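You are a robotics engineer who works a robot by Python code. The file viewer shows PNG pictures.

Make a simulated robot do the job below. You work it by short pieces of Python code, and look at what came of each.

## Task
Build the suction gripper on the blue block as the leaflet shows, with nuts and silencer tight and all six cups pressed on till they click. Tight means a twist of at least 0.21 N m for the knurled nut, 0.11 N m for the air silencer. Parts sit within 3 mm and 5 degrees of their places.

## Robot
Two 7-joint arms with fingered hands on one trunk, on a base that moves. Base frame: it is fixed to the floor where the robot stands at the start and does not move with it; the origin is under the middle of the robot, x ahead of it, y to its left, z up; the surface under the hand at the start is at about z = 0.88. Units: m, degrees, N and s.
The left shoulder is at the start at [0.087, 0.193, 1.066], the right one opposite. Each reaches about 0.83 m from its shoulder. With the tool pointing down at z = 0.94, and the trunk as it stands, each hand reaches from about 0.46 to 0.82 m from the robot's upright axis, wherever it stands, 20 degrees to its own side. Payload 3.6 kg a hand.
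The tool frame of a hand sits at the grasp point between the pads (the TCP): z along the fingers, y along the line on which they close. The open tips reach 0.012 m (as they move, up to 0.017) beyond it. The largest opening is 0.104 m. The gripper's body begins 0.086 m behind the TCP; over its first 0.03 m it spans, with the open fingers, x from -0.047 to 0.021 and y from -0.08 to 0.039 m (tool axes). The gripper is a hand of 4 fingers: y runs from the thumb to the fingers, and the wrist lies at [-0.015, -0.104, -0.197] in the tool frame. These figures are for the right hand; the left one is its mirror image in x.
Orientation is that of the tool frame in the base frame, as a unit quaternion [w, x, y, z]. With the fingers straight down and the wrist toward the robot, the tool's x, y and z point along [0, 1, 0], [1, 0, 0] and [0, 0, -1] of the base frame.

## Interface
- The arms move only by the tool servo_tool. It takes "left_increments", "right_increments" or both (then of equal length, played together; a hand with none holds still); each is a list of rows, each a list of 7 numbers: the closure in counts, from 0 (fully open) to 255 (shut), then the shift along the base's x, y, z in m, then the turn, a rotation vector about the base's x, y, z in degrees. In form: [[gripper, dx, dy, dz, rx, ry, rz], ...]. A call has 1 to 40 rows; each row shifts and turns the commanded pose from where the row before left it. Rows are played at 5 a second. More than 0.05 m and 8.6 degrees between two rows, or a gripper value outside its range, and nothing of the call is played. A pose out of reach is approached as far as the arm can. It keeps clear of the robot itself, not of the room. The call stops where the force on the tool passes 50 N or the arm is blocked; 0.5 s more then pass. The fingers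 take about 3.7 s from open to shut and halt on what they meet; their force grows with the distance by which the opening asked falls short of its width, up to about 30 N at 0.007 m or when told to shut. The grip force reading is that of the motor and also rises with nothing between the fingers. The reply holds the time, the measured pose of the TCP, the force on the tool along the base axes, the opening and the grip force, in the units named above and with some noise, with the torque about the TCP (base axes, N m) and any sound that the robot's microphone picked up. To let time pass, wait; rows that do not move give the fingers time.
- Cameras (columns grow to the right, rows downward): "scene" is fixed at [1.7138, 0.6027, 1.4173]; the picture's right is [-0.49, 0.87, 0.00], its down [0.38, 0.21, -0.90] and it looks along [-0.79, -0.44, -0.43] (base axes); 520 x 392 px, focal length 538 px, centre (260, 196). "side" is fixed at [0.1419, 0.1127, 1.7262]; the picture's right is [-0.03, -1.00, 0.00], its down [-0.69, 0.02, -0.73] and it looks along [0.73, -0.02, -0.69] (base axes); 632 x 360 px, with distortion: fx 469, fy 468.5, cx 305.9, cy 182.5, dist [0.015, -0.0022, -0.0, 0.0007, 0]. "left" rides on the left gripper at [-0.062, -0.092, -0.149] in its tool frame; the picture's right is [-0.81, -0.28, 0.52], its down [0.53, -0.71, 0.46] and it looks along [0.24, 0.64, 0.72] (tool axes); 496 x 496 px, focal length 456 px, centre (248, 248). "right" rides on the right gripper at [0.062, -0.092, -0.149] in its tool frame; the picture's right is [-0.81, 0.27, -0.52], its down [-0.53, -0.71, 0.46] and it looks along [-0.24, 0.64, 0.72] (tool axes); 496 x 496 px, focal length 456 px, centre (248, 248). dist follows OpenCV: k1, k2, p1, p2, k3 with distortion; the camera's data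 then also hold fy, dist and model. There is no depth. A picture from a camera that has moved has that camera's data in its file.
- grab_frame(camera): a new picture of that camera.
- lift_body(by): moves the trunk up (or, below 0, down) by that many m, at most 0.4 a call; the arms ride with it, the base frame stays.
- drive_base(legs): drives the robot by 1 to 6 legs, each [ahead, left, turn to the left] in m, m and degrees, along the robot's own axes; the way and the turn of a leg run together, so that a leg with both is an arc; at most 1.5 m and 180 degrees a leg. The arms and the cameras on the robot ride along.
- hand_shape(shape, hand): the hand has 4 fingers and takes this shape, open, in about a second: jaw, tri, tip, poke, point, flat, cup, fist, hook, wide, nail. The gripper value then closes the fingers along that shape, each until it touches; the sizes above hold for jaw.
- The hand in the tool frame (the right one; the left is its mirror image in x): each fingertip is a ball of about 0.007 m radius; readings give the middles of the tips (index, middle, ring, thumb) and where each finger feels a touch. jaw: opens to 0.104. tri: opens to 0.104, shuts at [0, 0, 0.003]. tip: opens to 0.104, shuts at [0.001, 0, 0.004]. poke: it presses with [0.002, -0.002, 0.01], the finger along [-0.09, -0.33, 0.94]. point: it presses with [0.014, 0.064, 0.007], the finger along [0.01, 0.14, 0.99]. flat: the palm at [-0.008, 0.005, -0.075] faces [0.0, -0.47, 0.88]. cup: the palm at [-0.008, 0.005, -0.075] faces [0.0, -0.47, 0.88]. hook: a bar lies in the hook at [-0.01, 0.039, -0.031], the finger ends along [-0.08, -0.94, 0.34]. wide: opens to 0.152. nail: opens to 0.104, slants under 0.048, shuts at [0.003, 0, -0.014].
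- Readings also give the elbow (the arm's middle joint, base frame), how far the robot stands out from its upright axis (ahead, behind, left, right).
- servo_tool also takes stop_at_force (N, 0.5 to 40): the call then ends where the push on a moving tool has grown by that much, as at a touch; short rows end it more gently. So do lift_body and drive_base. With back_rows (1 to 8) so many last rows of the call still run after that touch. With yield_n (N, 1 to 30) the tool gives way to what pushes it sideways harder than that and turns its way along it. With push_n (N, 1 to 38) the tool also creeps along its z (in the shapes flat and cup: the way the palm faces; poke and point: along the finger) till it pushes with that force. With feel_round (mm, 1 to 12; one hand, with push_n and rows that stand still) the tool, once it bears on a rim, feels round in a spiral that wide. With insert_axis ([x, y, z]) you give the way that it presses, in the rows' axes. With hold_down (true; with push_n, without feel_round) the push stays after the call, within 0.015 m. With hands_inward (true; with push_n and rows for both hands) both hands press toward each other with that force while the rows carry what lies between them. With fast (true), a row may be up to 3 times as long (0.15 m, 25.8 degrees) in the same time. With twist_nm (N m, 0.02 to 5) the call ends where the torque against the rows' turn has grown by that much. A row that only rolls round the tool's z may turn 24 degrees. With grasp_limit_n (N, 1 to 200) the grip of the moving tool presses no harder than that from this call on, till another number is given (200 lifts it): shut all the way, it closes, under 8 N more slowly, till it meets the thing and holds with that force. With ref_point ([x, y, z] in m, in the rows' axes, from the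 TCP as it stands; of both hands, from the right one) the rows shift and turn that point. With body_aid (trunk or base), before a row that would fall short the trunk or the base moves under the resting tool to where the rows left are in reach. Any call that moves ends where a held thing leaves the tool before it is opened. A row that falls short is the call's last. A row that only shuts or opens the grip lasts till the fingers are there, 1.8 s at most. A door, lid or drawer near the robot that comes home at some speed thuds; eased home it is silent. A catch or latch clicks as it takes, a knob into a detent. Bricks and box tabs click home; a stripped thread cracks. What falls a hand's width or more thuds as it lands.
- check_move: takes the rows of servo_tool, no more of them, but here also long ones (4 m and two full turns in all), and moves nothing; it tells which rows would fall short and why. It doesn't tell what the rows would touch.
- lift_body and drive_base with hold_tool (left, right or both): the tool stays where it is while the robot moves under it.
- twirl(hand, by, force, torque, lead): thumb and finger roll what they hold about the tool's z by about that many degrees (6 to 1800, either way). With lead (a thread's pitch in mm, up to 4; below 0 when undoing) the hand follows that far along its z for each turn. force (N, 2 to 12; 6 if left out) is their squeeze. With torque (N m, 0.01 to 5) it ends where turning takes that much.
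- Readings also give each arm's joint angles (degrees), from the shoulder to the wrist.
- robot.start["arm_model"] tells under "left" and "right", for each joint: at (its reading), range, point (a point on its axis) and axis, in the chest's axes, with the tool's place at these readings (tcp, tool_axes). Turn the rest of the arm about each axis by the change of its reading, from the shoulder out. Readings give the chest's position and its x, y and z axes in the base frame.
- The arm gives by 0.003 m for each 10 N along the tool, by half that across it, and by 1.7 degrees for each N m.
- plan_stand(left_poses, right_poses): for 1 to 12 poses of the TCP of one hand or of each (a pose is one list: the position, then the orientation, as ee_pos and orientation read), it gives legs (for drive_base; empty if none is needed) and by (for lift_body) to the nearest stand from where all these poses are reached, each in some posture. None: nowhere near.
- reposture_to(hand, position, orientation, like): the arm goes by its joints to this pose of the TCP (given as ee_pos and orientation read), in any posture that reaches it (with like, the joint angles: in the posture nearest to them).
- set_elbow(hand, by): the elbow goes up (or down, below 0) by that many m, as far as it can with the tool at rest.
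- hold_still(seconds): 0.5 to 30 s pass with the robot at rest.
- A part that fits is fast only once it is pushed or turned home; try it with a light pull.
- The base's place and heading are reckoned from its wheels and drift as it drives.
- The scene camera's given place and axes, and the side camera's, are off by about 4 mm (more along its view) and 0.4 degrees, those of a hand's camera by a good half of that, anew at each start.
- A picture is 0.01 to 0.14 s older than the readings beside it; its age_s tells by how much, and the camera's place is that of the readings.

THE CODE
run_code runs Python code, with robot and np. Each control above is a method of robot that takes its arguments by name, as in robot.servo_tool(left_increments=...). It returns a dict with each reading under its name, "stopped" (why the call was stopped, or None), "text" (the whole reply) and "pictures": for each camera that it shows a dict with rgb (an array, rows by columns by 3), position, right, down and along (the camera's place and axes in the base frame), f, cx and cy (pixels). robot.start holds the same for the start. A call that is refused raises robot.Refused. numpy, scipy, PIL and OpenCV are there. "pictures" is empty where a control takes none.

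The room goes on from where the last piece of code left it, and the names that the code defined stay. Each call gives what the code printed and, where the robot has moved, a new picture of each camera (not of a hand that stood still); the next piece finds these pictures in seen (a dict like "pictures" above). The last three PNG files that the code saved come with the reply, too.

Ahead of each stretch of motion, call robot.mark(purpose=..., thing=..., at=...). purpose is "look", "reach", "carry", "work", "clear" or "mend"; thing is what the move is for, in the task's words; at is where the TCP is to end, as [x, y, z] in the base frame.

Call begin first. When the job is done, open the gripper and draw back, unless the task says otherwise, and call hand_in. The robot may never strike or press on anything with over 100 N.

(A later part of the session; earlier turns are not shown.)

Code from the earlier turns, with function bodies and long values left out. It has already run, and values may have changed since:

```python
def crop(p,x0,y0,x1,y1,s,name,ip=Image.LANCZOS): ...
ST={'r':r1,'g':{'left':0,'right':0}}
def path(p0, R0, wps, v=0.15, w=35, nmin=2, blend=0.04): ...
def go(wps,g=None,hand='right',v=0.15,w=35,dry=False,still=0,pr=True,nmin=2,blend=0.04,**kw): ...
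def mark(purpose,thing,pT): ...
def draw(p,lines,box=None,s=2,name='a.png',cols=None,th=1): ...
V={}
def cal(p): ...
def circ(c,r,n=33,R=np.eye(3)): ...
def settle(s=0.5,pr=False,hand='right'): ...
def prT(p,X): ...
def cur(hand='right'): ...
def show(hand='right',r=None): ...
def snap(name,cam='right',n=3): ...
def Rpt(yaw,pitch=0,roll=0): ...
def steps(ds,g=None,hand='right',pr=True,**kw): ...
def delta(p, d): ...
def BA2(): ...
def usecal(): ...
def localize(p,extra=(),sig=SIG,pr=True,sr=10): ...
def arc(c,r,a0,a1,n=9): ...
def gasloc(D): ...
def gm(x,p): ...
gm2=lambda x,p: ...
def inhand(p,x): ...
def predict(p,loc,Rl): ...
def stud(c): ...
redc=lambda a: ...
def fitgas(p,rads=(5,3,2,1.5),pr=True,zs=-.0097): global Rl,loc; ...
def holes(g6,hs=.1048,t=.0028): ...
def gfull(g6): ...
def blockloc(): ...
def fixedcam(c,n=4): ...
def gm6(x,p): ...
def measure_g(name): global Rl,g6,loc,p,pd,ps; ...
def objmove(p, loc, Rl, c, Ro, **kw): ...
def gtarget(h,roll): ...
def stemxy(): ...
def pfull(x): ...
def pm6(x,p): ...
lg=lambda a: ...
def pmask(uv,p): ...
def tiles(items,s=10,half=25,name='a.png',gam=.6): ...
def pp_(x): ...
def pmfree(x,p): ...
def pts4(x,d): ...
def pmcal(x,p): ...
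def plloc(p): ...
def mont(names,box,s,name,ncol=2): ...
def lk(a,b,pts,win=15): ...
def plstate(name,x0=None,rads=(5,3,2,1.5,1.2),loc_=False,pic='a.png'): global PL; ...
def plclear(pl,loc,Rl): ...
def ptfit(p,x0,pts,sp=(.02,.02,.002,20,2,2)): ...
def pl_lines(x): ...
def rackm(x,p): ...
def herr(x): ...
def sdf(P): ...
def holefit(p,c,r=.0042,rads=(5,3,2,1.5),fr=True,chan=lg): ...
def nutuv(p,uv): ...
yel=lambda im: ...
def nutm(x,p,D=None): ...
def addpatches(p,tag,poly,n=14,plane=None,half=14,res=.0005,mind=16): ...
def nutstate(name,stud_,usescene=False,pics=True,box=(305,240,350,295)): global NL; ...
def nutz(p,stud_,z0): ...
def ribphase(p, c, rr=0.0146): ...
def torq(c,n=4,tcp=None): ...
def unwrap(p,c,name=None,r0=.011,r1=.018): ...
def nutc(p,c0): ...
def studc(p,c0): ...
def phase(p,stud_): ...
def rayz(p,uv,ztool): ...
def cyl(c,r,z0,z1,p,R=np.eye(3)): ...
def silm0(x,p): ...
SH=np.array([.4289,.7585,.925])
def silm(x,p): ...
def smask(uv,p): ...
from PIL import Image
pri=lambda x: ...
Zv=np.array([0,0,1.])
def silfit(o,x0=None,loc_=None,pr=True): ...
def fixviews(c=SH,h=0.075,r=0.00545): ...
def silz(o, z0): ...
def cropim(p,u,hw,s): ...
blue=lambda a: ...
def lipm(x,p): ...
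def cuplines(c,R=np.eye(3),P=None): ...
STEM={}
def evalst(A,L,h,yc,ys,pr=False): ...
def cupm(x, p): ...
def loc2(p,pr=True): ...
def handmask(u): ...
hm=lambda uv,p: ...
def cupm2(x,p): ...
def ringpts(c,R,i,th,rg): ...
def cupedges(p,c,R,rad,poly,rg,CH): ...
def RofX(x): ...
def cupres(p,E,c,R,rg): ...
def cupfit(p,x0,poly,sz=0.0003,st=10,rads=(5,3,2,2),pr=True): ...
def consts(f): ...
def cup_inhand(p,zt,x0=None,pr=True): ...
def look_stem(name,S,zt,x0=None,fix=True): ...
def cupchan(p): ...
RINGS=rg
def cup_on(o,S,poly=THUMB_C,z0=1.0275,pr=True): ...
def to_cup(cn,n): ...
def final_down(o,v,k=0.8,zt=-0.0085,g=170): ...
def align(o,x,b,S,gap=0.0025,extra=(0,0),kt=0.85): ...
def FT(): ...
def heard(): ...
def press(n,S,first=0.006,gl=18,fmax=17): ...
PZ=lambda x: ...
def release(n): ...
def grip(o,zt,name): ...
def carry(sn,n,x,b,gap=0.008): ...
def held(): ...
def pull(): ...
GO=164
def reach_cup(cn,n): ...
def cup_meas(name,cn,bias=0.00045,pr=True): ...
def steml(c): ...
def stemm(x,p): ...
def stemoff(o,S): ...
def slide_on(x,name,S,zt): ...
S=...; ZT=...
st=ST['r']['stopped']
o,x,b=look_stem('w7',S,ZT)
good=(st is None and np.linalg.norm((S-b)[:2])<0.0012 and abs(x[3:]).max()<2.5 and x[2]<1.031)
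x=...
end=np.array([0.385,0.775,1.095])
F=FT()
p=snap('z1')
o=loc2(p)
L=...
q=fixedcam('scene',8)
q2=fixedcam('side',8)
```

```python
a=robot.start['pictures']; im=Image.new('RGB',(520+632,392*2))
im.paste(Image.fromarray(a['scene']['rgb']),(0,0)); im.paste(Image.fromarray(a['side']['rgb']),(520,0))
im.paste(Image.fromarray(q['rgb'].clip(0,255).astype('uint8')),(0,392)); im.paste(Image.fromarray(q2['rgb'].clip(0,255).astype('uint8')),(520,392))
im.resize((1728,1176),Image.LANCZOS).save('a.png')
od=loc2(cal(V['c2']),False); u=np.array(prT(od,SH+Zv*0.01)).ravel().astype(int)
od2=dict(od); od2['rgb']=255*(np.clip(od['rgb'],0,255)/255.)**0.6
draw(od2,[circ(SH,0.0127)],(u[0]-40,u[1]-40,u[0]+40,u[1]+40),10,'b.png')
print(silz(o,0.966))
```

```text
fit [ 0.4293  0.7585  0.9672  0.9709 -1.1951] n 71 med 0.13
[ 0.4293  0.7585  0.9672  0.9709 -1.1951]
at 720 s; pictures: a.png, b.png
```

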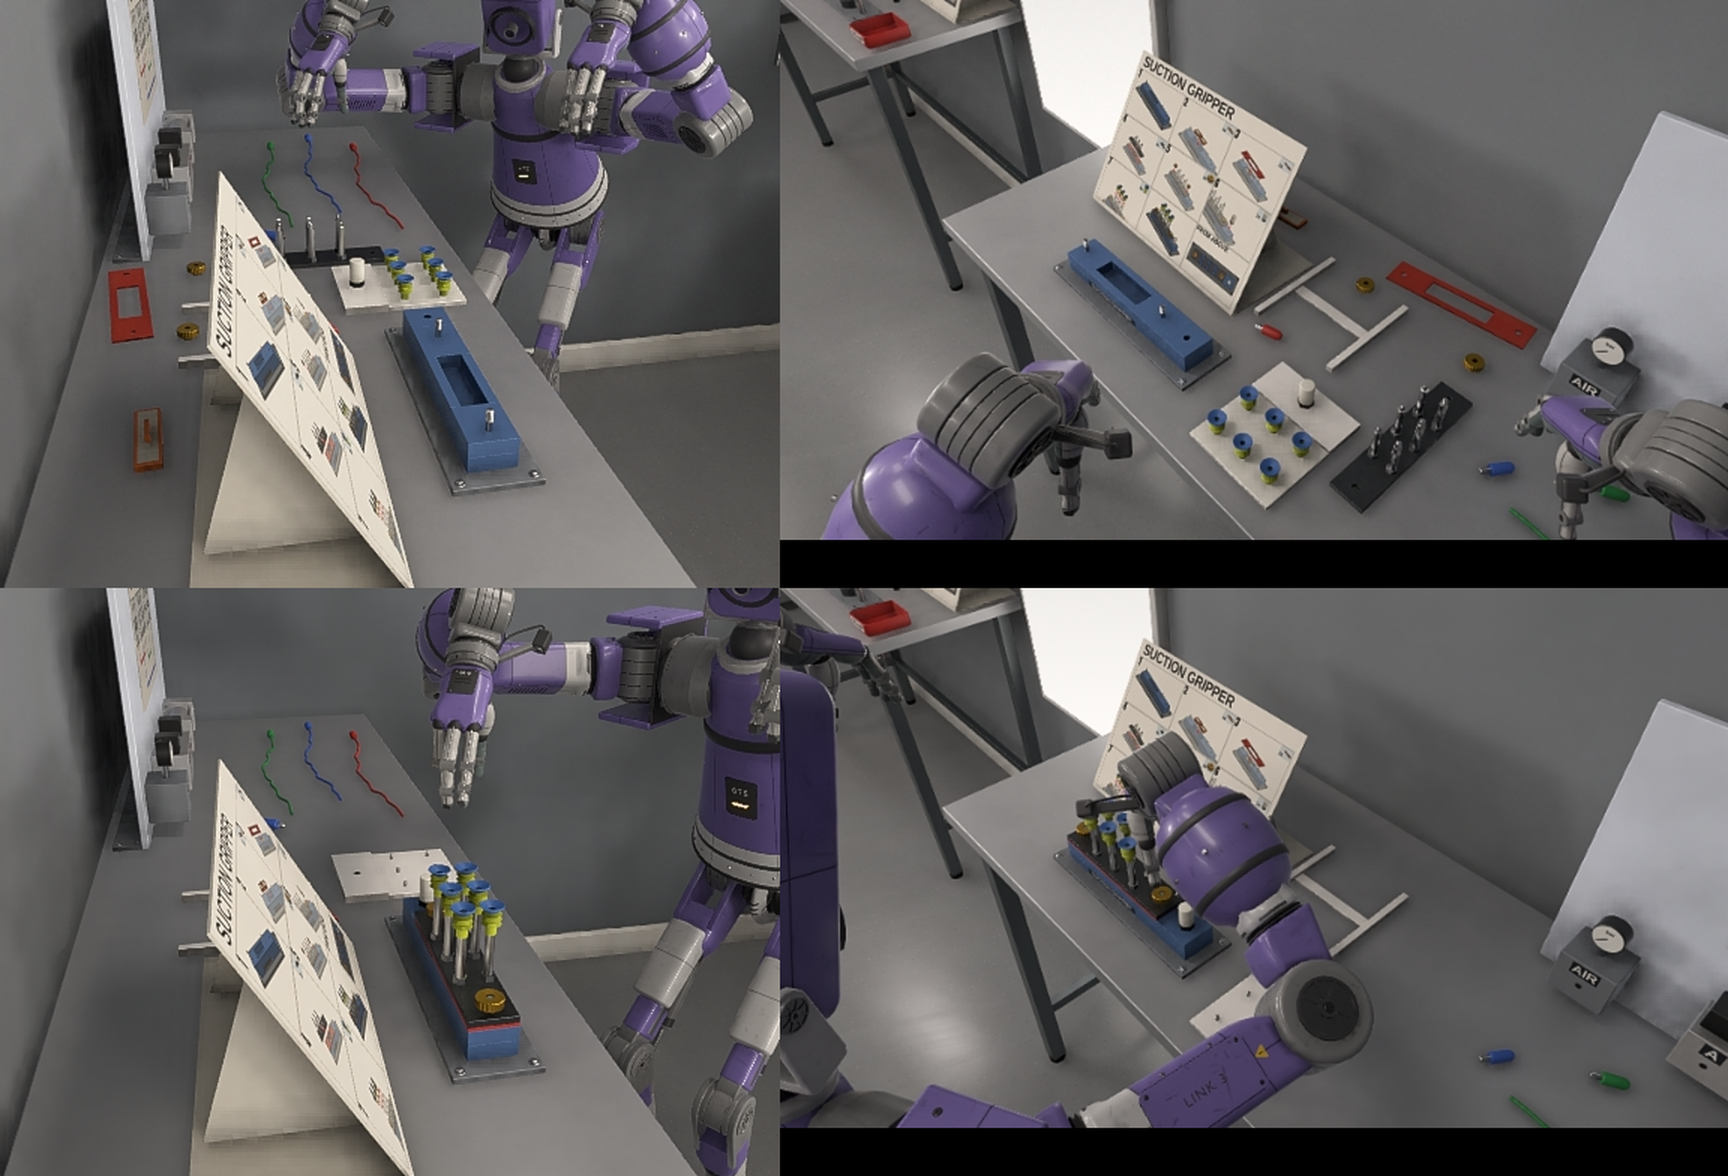

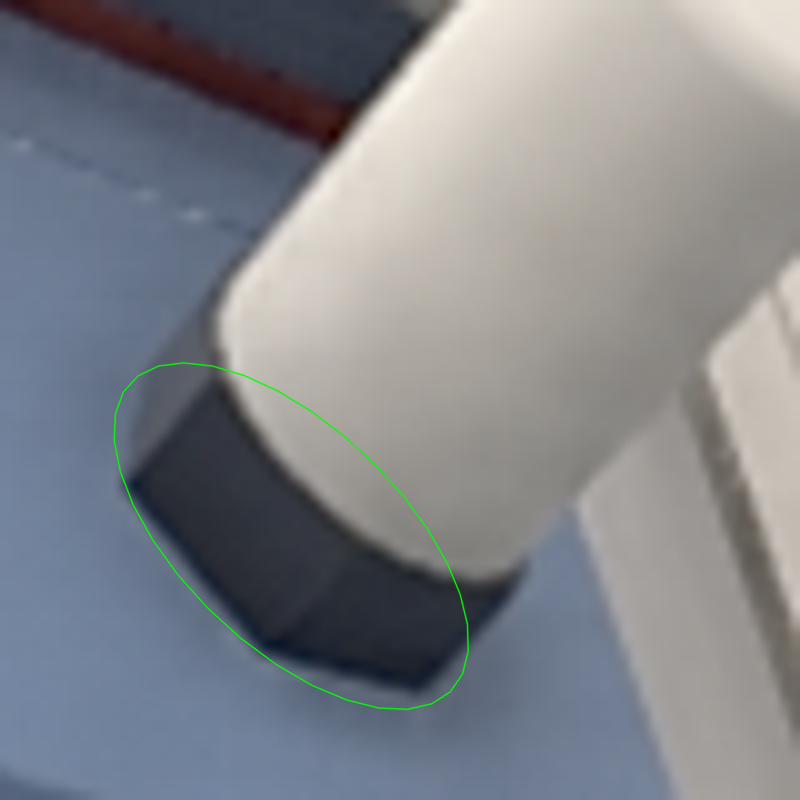

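Request:
hand_in()

```text
Handed in.
```

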